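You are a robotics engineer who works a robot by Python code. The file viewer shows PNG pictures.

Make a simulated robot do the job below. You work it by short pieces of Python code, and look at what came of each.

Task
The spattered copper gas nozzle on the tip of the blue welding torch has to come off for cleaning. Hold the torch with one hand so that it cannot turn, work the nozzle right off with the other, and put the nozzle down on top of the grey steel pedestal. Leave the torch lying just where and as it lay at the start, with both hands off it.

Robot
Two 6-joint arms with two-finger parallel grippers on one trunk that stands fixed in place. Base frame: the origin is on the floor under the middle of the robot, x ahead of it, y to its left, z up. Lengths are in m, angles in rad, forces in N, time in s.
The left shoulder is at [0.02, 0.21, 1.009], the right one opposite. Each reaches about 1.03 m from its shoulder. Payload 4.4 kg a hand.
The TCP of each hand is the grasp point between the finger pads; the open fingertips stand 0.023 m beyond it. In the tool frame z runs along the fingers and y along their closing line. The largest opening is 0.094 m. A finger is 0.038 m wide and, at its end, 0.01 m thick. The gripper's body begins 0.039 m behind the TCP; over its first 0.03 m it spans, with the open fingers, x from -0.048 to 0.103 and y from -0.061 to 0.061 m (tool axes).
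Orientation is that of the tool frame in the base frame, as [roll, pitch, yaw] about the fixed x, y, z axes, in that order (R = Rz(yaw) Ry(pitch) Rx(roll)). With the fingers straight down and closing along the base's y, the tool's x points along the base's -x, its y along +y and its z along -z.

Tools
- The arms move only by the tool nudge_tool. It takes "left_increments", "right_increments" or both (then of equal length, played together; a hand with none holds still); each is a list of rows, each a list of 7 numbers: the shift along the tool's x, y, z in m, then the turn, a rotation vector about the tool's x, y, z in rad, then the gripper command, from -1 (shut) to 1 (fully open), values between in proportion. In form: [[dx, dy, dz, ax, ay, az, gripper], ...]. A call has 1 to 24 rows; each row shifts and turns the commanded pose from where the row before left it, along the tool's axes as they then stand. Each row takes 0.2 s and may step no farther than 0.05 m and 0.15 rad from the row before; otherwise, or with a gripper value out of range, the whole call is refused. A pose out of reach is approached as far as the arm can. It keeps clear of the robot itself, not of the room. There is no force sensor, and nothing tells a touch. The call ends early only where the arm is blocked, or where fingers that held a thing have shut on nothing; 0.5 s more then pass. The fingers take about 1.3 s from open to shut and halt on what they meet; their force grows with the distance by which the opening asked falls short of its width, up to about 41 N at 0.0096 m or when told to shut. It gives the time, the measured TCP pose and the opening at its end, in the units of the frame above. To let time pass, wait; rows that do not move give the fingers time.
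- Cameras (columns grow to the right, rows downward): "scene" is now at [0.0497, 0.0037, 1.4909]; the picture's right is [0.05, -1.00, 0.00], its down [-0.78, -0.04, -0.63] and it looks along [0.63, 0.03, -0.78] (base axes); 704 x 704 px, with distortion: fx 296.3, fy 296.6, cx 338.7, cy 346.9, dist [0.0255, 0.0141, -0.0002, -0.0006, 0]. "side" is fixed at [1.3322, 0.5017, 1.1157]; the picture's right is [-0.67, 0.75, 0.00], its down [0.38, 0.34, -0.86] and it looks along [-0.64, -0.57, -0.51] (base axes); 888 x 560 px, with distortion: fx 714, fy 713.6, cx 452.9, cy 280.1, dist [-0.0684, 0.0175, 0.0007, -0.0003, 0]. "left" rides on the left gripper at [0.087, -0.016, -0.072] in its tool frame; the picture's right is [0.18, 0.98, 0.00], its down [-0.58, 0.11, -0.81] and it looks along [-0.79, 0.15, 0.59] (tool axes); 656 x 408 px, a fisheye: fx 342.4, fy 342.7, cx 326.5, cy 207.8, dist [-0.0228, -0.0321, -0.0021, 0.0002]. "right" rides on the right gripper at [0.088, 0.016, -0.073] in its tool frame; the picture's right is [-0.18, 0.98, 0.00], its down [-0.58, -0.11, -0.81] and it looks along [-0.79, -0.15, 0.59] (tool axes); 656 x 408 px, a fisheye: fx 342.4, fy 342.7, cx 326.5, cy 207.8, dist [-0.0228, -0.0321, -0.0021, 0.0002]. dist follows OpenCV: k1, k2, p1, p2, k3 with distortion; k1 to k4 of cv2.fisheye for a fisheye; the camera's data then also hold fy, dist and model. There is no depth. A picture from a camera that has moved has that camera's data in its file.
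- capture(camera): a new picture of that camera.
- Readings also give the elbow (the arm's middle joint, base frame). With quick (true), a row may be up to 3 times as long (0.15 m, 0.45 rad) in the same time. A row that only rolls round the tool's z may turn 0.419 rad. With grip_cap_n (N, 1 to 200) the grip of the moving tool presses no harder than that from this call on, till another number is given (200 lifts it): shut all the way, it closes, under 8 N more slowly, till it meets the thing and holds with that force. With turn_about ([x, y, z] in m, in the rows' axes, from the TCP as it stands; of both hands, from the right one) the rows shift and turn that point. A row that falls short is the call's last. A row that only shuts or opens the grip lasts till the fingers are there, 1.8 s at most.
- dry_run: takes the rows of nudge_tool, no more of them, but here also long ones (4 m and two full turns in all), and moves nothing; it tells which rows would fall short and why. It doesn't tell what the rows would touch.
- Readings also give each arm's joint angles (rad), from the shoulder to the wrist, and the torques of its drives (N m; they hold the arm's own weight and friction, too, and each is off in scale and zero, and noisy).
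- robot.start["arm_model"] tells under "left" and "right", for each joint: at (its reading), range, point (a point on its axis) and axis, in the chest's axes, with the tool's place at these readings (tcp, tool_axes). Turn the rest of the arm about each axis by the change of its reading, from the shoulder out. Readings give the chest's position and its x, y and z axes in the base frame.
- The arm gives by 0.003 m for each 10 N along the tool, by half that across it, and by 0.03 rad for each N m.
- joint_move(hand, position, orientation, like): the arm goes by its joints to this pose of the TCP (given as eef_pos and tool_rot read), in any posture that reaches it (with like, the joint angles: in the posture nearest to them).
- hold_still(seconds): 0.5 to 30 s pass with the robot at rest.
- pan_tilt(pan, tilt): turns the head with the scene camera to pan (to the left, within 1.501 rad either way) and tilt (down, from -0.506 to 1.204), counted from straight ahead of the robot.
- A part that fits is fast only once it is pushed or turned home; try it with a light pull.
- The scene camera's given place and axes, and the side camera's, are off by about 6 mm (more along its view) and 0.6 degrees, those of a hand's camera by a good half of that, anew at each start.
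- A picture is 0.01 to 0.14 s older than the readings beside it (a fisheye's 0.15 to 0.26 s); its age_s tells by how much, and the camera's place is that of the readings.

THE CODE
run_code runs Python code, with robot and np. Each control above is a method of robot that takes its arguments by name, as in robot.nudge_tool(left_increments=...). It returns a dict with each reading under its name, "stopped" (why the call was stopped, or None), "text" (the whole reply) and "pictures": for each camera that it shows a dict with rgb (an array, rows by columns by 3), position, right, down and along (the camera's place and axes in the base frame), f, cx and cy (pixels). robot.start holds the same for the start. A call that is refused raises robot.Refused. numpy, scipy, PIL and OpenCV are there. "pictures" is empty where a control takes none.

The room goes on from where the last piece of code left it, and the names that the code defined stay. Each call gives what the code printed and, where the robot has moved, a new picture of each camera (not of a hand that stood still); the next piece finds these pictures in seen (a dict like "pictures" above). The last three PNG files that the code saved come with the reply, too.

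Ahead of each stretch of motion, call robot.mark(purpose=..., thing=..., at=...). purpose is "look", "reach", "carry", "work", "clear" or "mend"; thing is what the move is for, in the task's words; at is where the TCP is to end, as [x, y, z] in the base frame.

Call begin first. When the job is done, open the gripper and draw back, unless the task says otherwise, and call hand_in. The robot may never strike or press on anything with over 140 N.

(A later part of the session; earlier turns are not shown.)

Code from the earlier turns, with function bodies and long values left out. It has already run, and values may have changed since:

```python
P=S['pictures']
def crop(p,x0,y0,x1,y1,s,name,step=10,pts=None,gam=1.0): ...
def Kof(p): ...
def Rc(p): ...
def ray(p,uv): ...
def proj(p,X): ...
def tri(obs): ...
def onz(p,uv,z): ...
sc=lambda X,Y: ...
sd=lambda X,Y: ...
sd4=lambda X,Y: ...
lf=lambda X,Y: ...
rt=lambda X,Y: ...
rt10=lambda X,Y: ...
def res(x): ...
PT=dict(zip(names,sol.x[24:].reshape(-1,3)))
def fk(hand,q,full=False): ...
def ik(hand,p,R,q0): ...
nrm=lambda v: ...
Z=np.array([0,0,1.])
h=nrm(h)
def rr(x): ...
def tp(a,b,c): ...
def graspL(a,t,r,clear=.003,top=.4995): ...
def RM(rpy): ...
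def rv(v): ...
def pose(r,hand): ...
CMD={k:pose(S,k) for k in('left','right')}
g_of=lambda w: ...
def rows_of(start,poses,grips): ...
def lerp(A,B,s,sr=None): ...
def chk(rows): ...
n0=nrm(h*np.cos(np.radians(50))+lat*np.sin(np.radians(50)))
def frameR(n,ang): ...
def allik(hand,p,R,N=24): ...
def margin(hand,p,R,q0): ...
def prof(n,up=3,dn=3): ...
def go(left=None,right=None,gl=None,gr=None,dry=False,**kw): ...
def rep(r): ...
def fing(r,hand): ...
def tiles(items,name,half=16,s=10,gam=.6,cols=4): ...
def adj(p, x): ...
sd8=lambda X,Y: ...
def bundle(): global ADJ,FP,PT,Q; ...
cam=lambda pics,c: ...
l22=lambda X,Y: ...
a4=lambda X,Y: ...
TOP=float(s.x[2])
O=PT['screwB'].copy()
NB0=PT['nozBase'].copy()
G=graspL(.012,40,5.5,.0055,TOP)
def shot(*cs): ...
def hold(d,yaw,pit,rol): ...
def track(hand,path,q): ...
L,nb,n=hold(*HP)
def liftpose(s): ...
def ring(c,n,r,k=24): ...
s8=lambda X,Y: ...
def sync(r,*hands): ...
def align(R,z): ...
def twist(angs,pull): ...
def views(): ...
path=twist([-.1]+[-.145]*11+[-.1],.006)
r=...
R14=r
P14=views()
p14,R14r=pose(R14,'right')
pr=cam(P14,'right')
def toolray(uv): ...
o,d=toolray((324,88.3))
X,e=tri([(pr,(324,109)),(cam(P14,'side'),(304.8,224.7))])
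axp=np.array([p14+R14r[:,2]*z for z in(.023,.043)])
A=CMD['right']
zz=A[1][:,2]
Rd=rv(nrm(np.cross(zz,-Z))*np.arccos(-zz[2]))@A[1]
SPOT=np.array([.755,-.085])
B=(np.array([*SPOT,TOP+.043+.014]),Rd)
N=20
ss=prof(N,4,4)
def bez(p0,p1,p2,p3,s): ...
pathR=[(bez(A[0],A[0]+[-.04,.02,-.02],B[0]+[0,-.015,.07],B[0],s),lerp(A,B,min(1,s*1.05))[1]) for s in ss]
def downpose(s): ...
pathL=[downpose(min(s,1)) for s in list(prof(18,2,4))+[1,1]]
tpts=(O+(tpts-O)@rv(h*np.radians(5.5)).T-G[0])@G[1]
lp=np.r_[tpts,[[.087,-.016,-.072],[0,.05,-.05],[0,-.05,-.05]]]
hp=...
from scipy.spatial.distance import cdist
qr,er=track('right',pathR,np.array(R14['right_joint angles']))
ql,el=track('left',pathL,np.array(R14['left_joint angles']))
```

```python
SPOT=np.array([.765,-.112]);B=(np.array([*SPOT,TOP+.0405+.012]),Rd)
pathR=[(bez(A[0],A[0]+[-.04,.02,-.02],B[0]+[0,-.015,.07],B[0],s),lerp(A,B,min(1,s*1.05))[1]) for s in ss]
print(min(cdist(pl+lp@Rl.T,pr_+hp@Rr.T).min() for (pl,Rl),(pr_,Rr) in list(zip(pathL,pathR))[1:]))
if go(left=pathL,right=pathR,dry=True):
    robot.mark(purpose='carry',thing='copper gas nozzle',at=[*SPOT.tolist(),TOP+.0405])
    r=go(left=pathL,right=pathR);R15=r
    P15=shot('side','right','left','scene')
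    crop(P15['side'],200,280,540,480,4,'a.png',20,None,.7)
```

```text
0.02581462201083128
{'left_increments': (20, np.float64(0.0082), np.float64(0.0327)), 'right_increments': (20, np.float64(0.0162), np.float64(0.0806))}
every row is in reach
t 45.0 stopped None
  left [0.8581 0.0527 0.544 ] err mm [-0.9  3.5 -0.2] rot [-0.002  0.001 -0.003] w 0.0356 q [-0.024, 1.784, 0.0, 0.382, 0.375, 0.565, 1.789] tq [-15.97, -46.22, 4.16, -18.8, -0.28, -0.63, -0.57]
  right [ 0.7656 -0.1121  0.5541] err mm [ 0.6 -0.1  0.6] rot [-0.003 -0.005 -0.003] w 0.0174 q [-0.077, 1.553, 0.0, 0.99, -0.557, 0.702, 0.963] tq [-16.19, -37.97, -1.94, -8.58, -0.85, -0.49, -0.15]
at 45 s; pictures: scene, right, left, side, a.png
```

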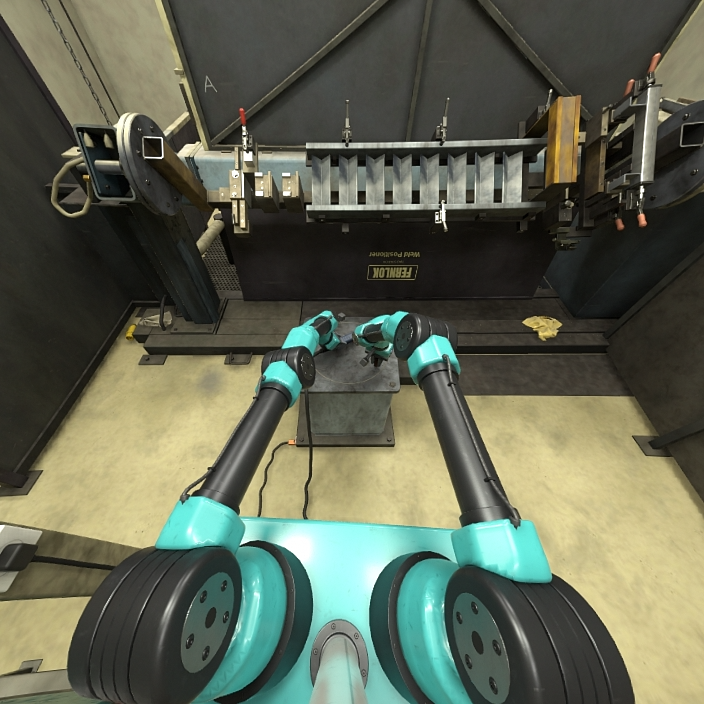

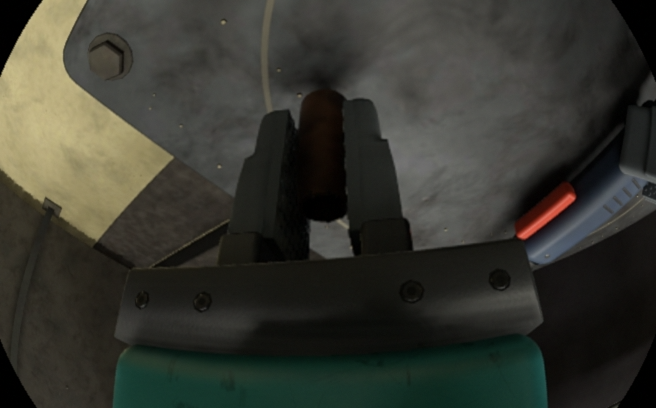

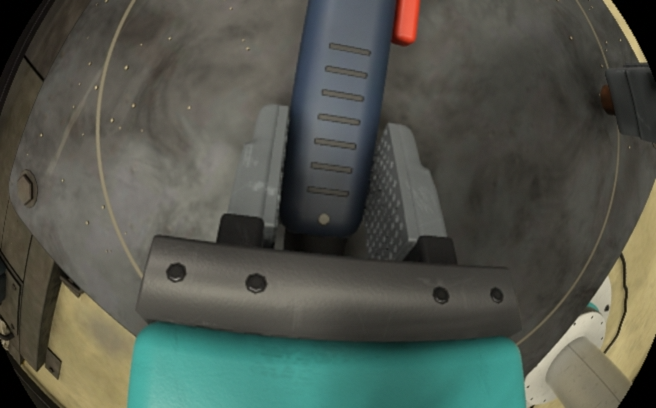

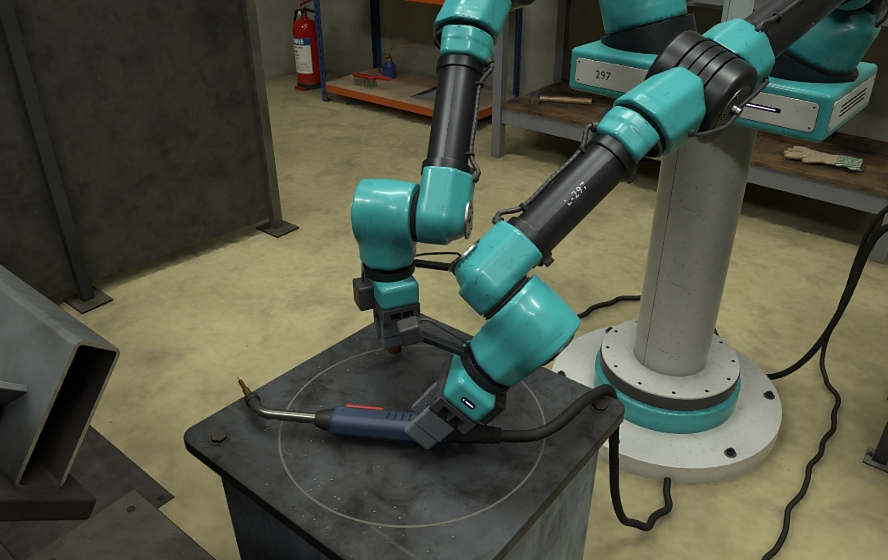

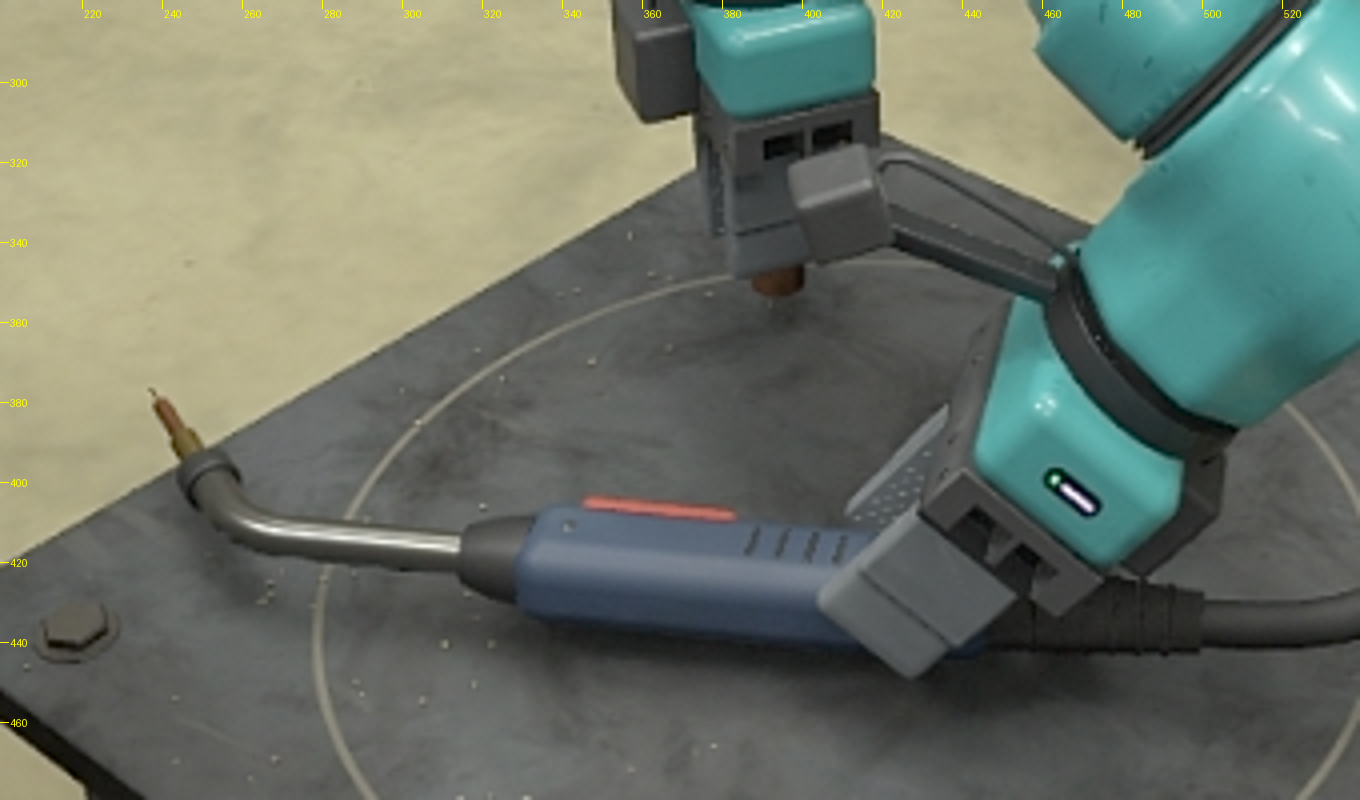

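```python
pr=cam(P15,'right')
o,d=ray(pr,(105,58));bn=PT['boltNR'];t=((bn-o)[:2]@d[:2])/(d[:2]@d[:2]);print('bolt by right cam',o+t*d,bn)
for uv in((265,50),(269,105),(343,222)):
    print([round(np.linalg.norm(onz(pr,uv,z)[:2]-[.8469,.0053]),4) for z in(.499,.501,.503)])
A=CMD['right'];B=(A[0]-Z*.0132,A[1]);AL=CMD['left']
sv=[.25,.55,.8,.94,1]
r=go(left=[lerp(AL,G,s) for s in sv],right=[lerp(A,B,s) for s in sv]);R16=r
P16=shot('side','right','left')
crop(P16['side'],200,280,540,480,4,'a.png',20,None,.7)
crop(P16['right'],250,40,400,240,5,'b.png',20,None,.5)
crop(P16['left'],560,40,656,160,8,'c.png',20,None,.5)
```

```text
bolt by right cam [ 0.6816 -0.1725  0.5025] [ 0.6811 -0.1724  0.506 ]
[np.float64(0.1666), np.float64(0.1664), np.float64(0.1661)]
[np.float64(0.167), np.float64(0.1665), np.float64(0.166)]
[np.float64(0.1666), np.float64(0.1649), np.float64(0.1632)]
t 46.4 stopped None
  left [0.8581 0.0514 0.5362] err mm [-0.9  2.2 -0. ] rot [-0.003  0.001 -0.006] w 0.0356 q [-0.021, 1.833, 0.0, 0.291, 0.358, 0.607, 1.808] tq [-15.92, -44.81, 3.98, -18.04, 0.03, -0.77, -0.8]
  right [ 0.7658 -0.1115  0.5416] err mm [0.8 0.5 1.3] rot [-0.001 -0.006 -0.003] w 0.0174 q [-0.07, 1.585, 0.0, 0.949, -0.553, 0.707, 0.953] tq [-17.14, -36.95, -2.12, -8.92, -0.79, -0.56, -0.19]
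at 46 s; pictures: scene, right, left, side, a.png, b.png, c.png
```

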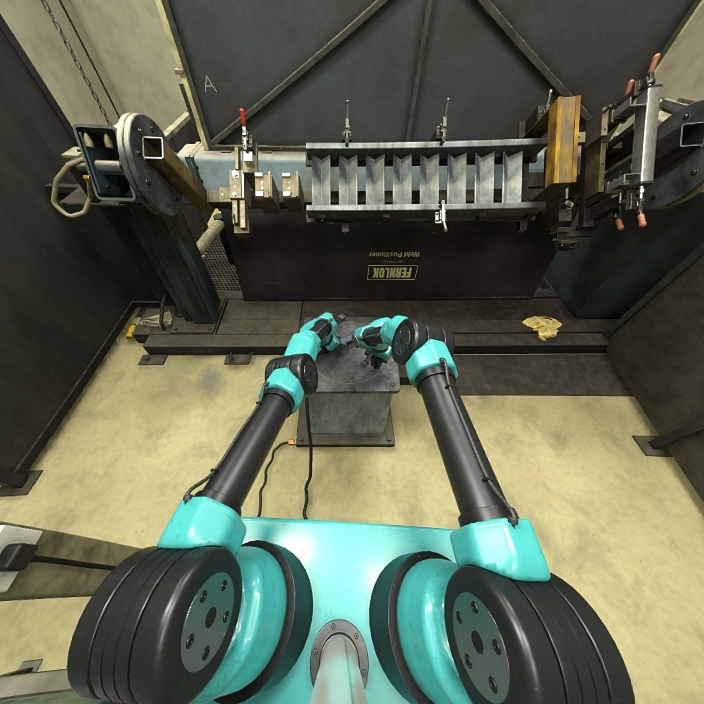

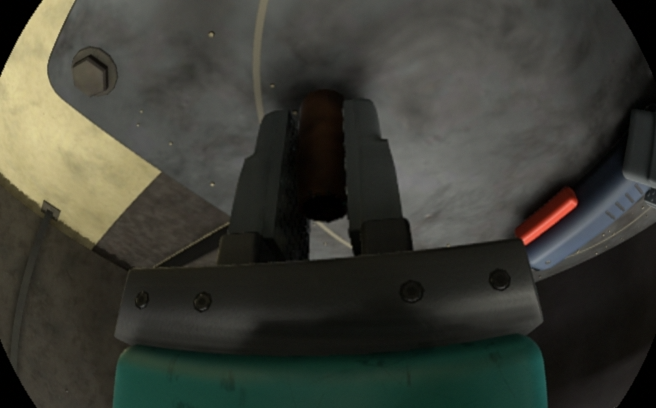

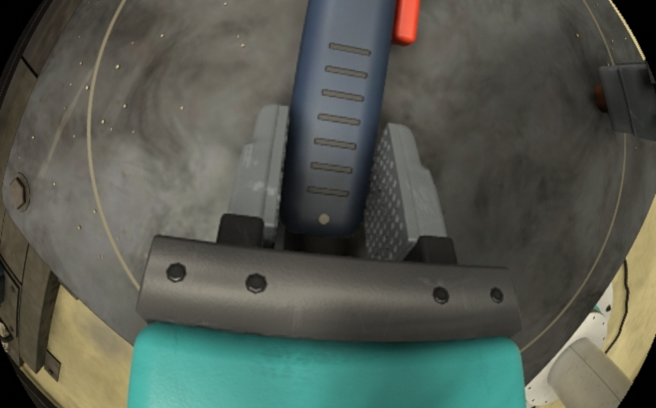

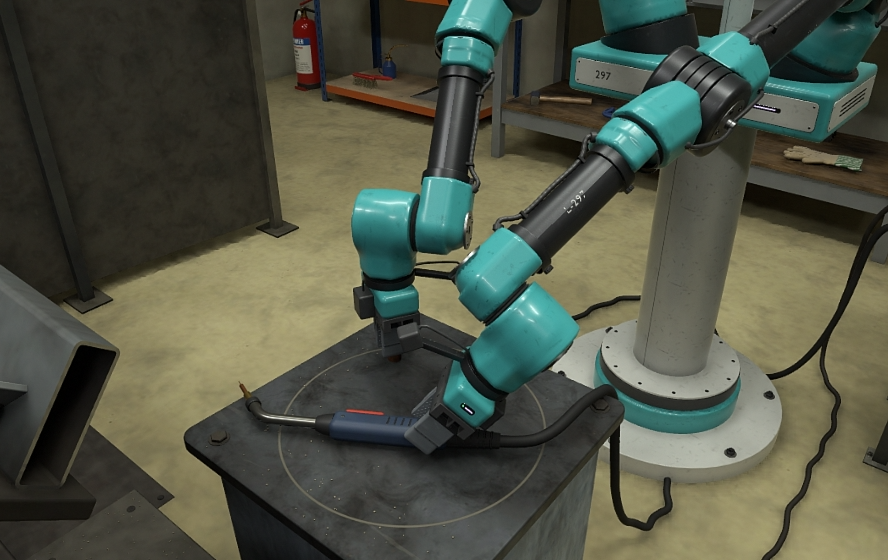

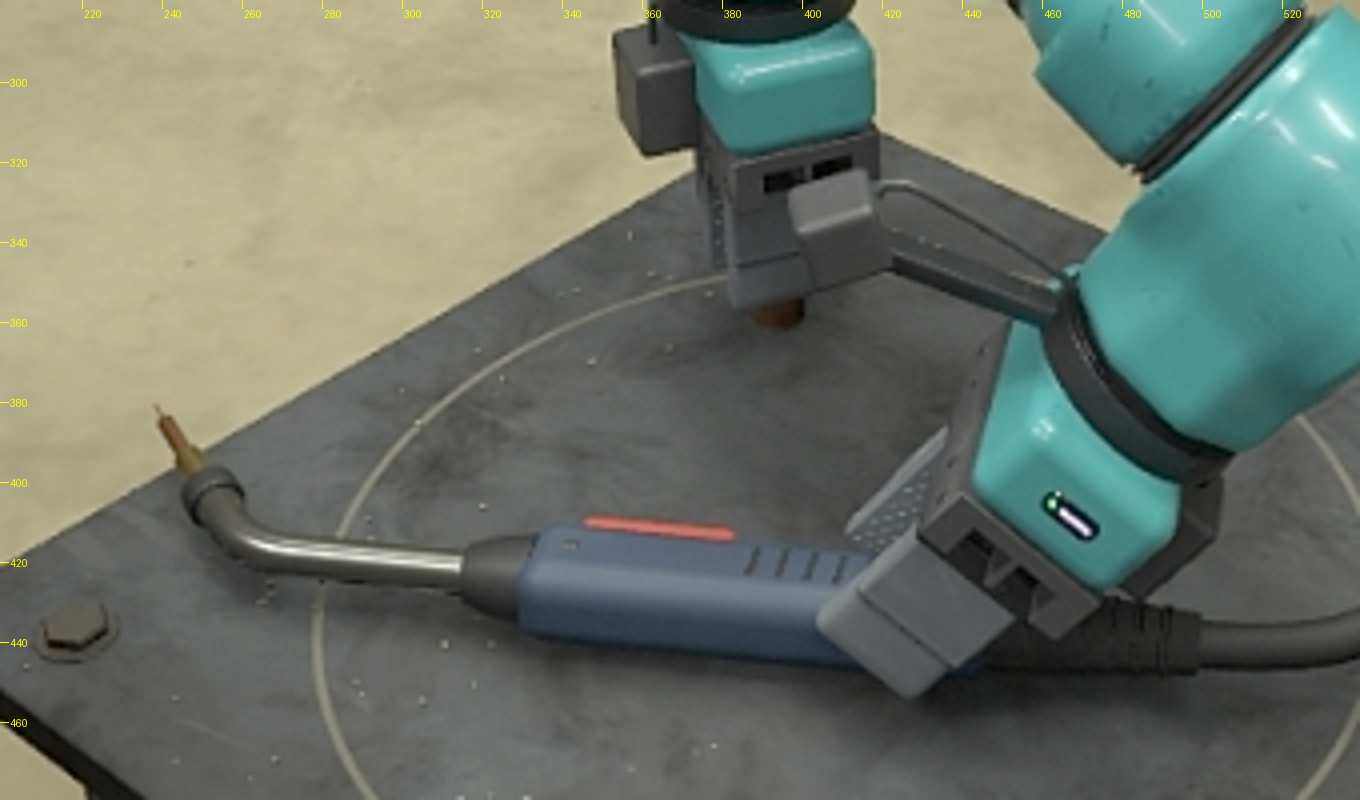

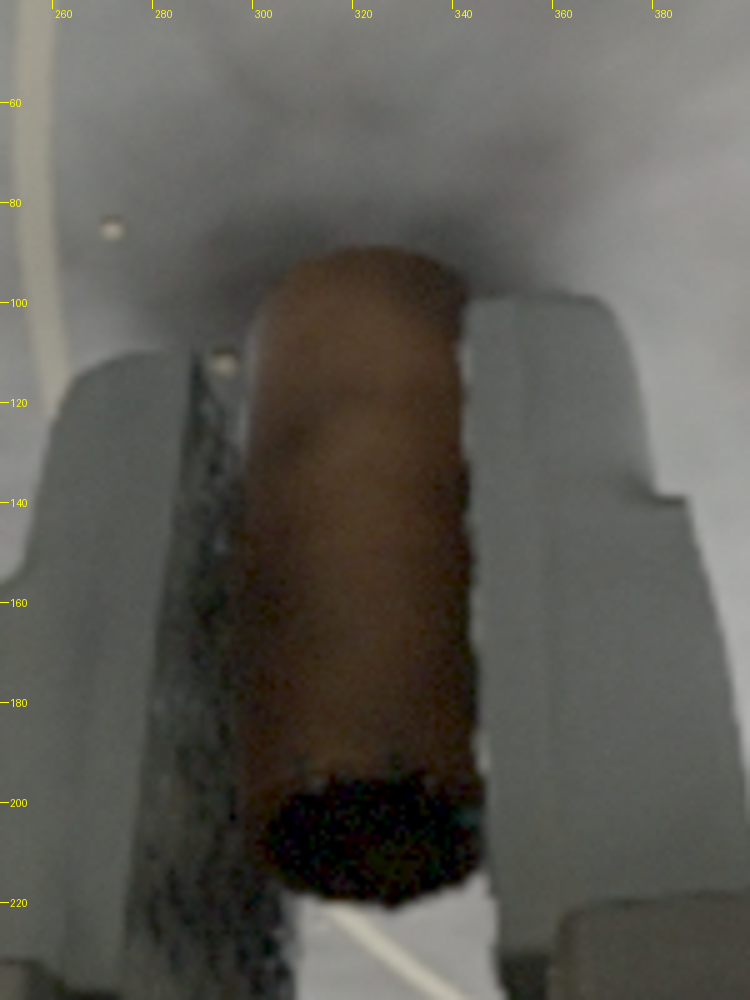

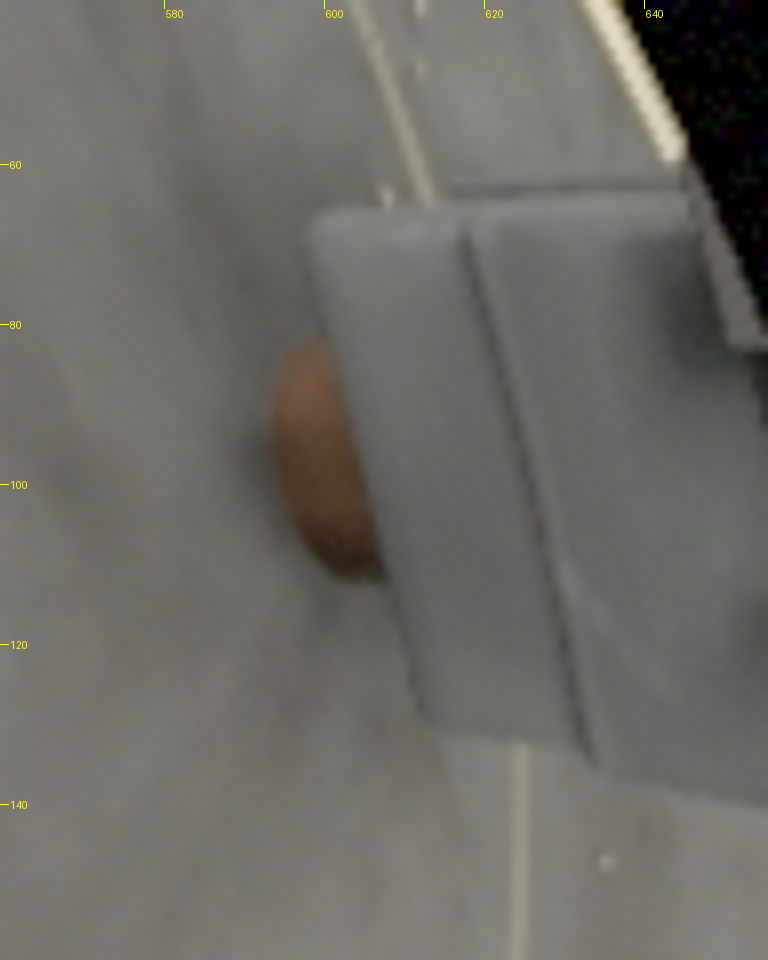

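```python
for i in range(2):
    A=CMD['right'];r=go(right=[(A[0]-Z*.002,A[1])])
    if r['right_joint torques'][1]>-35.3: break
R17=r
```

```text
t 46.8 stopped None
  left [0.8581 0.0513 0.5362] err mm [-0.9  2.1 -0. ] rot [-0.003  0.001 -0.006] w 0.0356 q [-0.021, 1.833, 0.0, 0.293, 0.358, 0.606, 1.808] tq [-15.69, -44.75, 4.14, -17.64, -0.22, -0.65, -0.62]
  right [ 0.7659 -0.1115  0.5415] err mm [0.9 0.5 3.2] rot [-0.002 -0.003 -0.003] w 0.0174 q [-0.07, 1.585, 0.0, 0.946, -0.552, 0.71, 0.949] tq [-14.61, -35.08, -0.61, -8.25, -0.86, -1.11, -0.08]
at 47 s; pictures: scene, side
```

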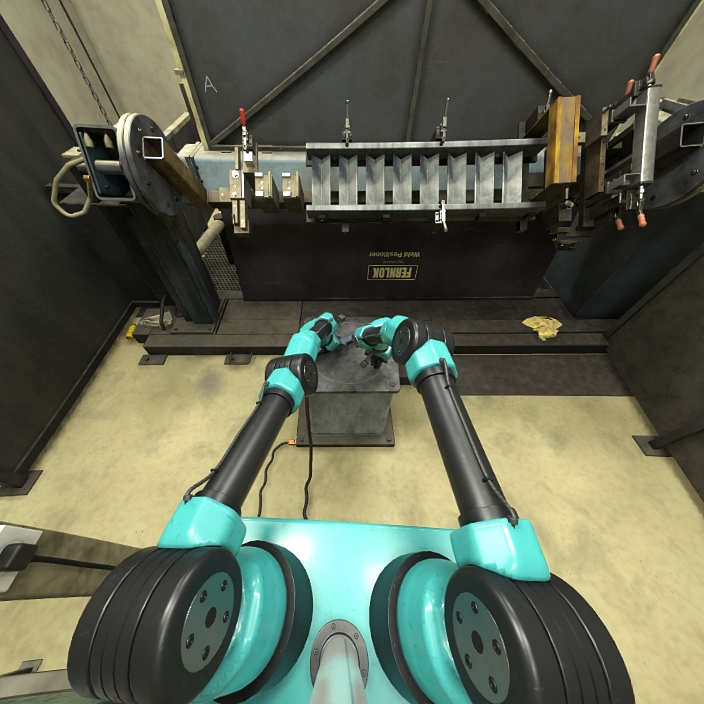

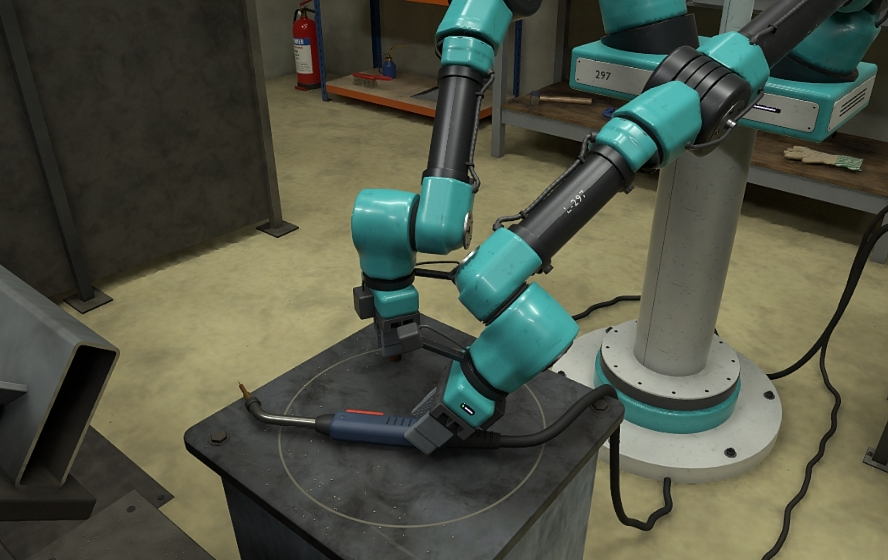

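```python
A=CMD['right'];AL=CMD['left']
eR=A[0]+np.array([-.035,-.09,.19]);eL=AL[0]+np.array([-.10,.12,.17])
ss=prof(14,4,3)
pathR=[(bez(A[0],A[0]+[0,0,.11],eR+[.01,.04,-.03],eR,s),A[1]) for s in ss]
pathL=[(bez(AL[0],AL[0]-.05*AL[1][:,2]+.02*Z,eL+[.035,-.045,-.04],eL,s),AL[1]) for s in ss]
gs=[g_of(.05+.044*np.clip((s-.2)/.6,0,1)) for s in ss]
if go(left=pathL,right=pathR,gl=gs,gr=gs,dry=True):
    robot.mark(purpose='clear',thing='copper gas nozzle and blue welding torch',at=eR.tolist())
    r=go(left=[AL],right=[A],gl=g_of(.05),gr=g_of(.05))
    if min(r['left_grip_width'],r['right_grip_width'])>.045:
        r=go(left=pathL,right=pathR,gl=gs,gr=gs)
    PE=shot('side','scene')
    crop(PE['side'],200,290,640,480,3.4,'a.png',20,None,.7)
    bl=dict(PE['side']);bl['rgb']=((PE['side']['rgb'].astype(int)+P['side']['rgb'])//2).astype(np.uint8)
    crop(bl,200,290,640,480,3.4,'b.png',20,None,.7)
    crop(PE['scene'],285,300,415,430,8,'c.png',20)
```

```text
{'left_increments': (14, np.float64(0.0235), np.float64(0.0)), 'right_increments': (14, np.float64(0.0248), np.float64(0.0))}
every row is in reach
t 47.6 stopped None
  left [0.8585 0.0511 0.5358] err mm [-0.5  1.9 -0.4] rot [0.003 0.    0.003] w 0.0498 q [-0.023, 1.827, 0.0, 0.307, 0.347, 0.59, 1.822] tq [-13.01, -39.56, 3.43, -15.7, -0.16, 0.0, -0.62]
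  right [ 0.7654 -0.1128  0.5381] err mm [ 0.4 -0.8 -0.2] rot [-0.002 -0.003 -0.003] w 0.0503 q [-0.07, 1.59, 0.0, 0.942, -0.552, 0.71, 0.949] tq [-17.51, -38.32, -2.16, -9.25, -0.96, -0.75, -0.07]
t 50.7 stopped None
  left [0.76   0.1712 0.7065] err mm [1.  2.  0.3] rot [ 0.002 -0.002  0.006] w 0.092 q [0.077, 1.152, 0.0, 1.309, 0.763, 0.342, 1.288] tq [-13.04, -36.59, 3.48, -12.71, 0.19, 0.38, -0.55]
  right [ 0.7296 -0.2014  0.7279] err mm [-0.4  0.6 -0.4] rot [-0.003 -0.005 -0.003] w 0.0939 q [-0.044, 1.121, 0.0, 1.443, -0.578, 0.675, 0.956] tq [-16.02, -35.57, -0.63, -9.75, -0.88, -0.56, -0.09]
at 51 s; pictures: scene, right, left, side, a.png, b.png, c.png
```

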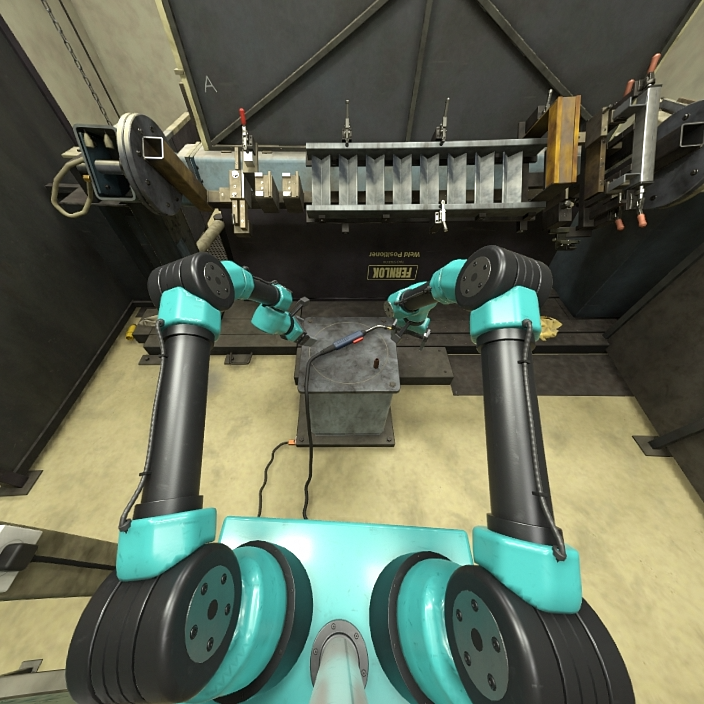

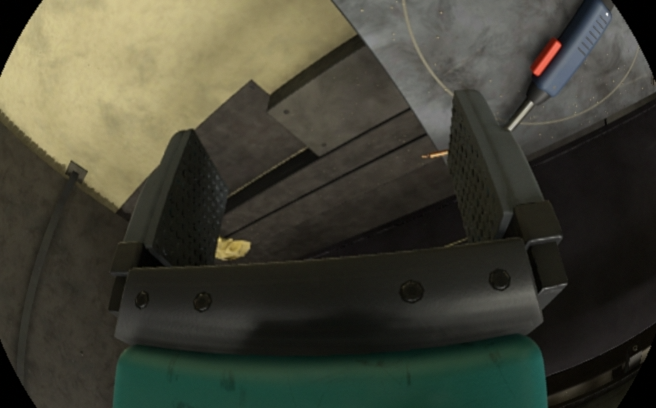

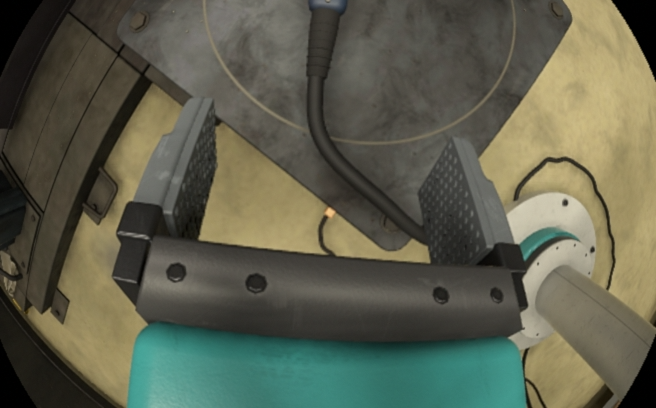

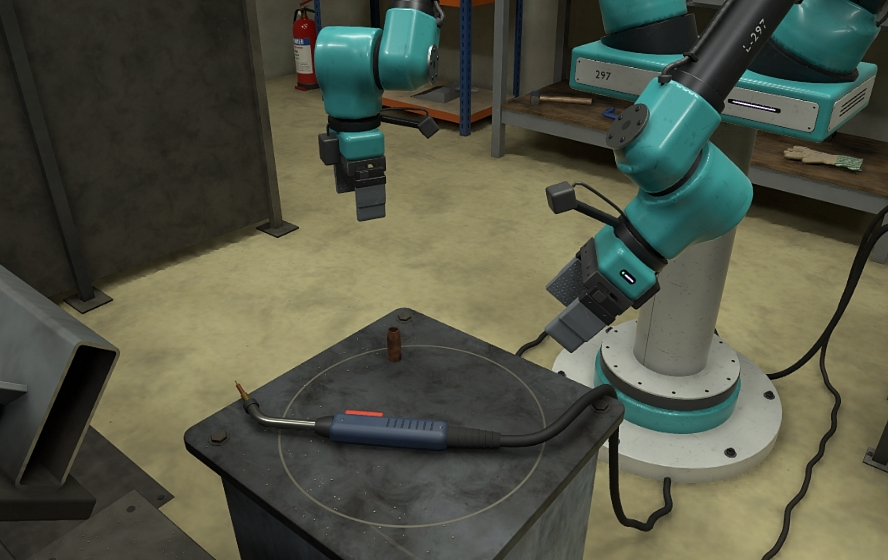

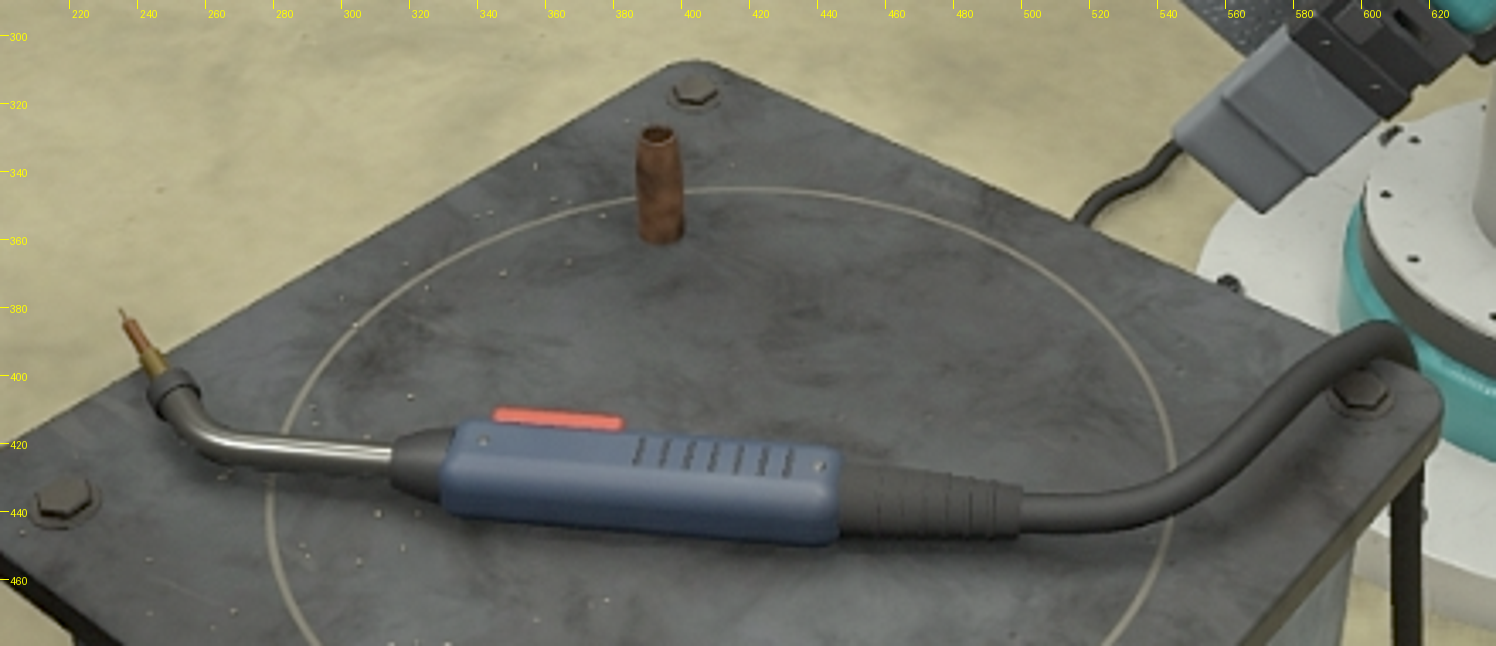

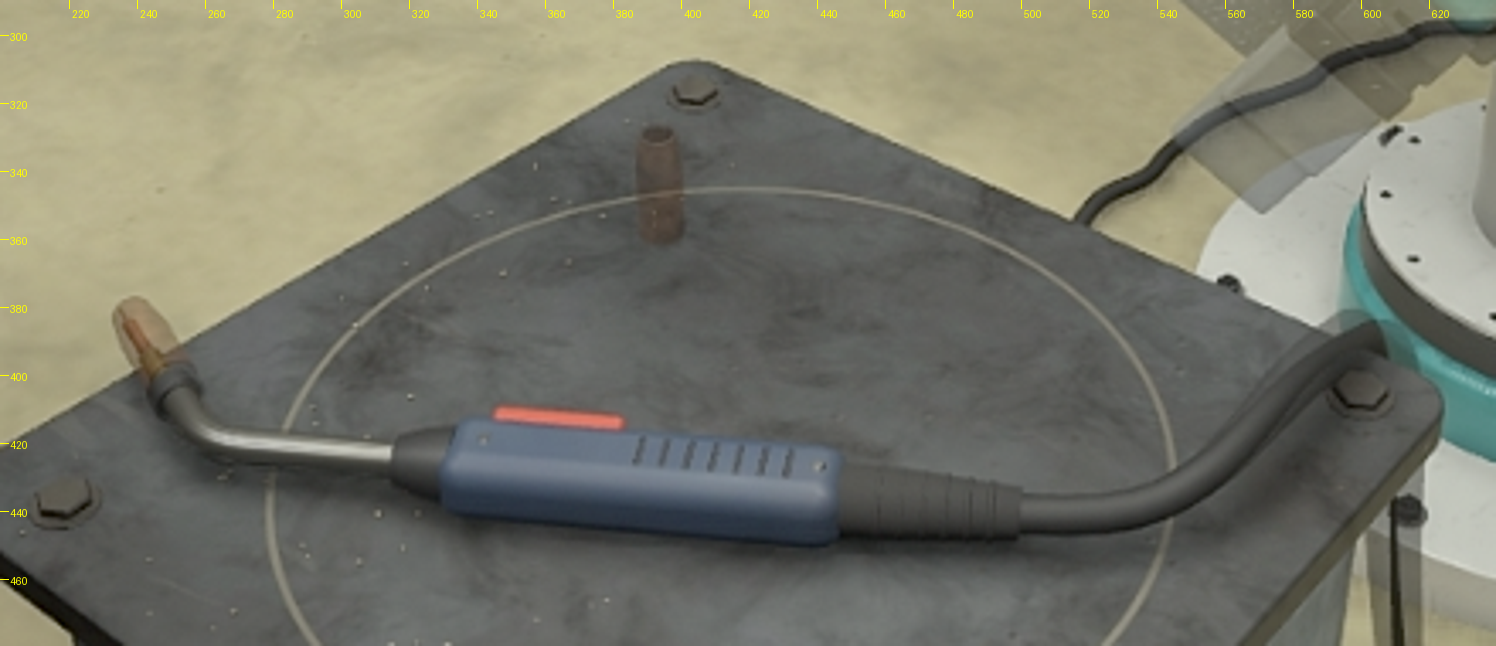

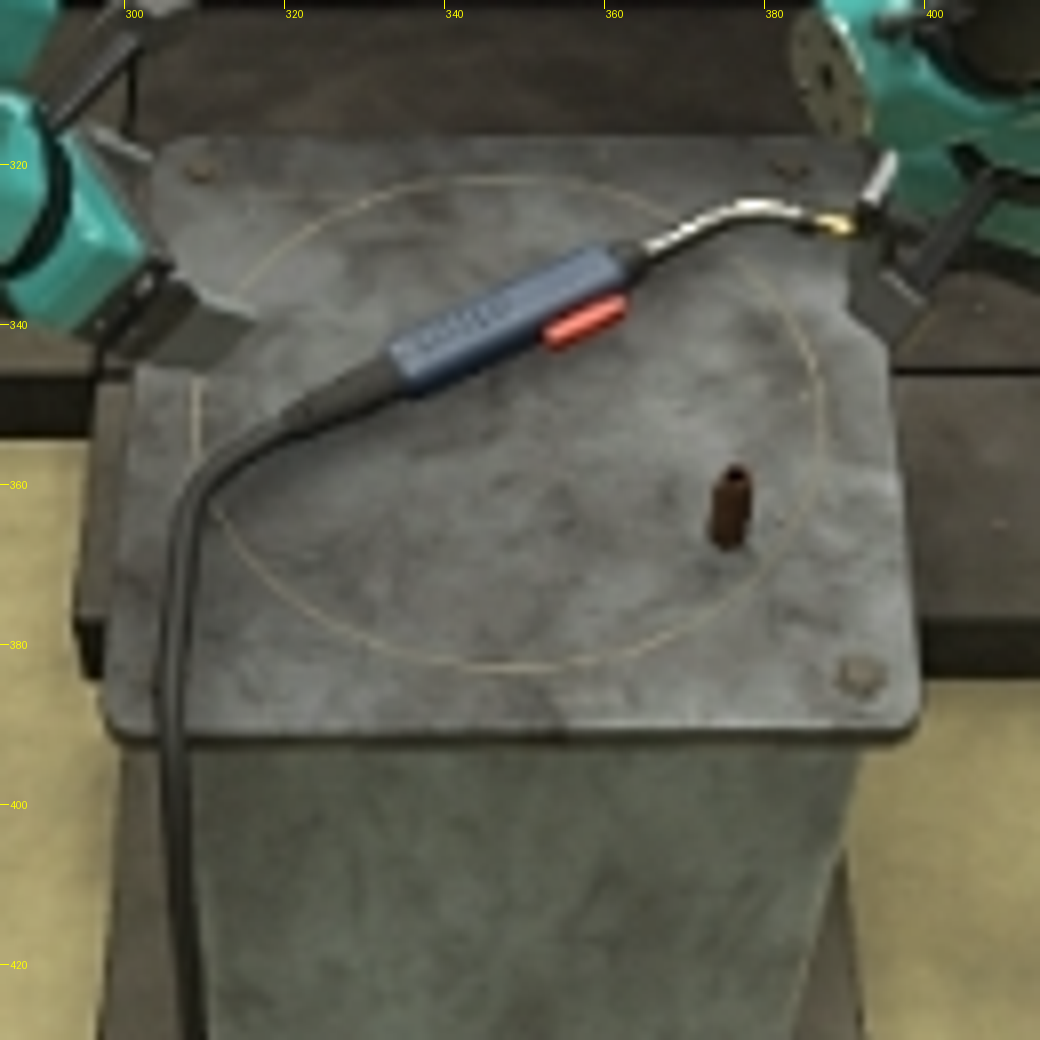

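Request:
hand_in()

```text
Handed in.
```

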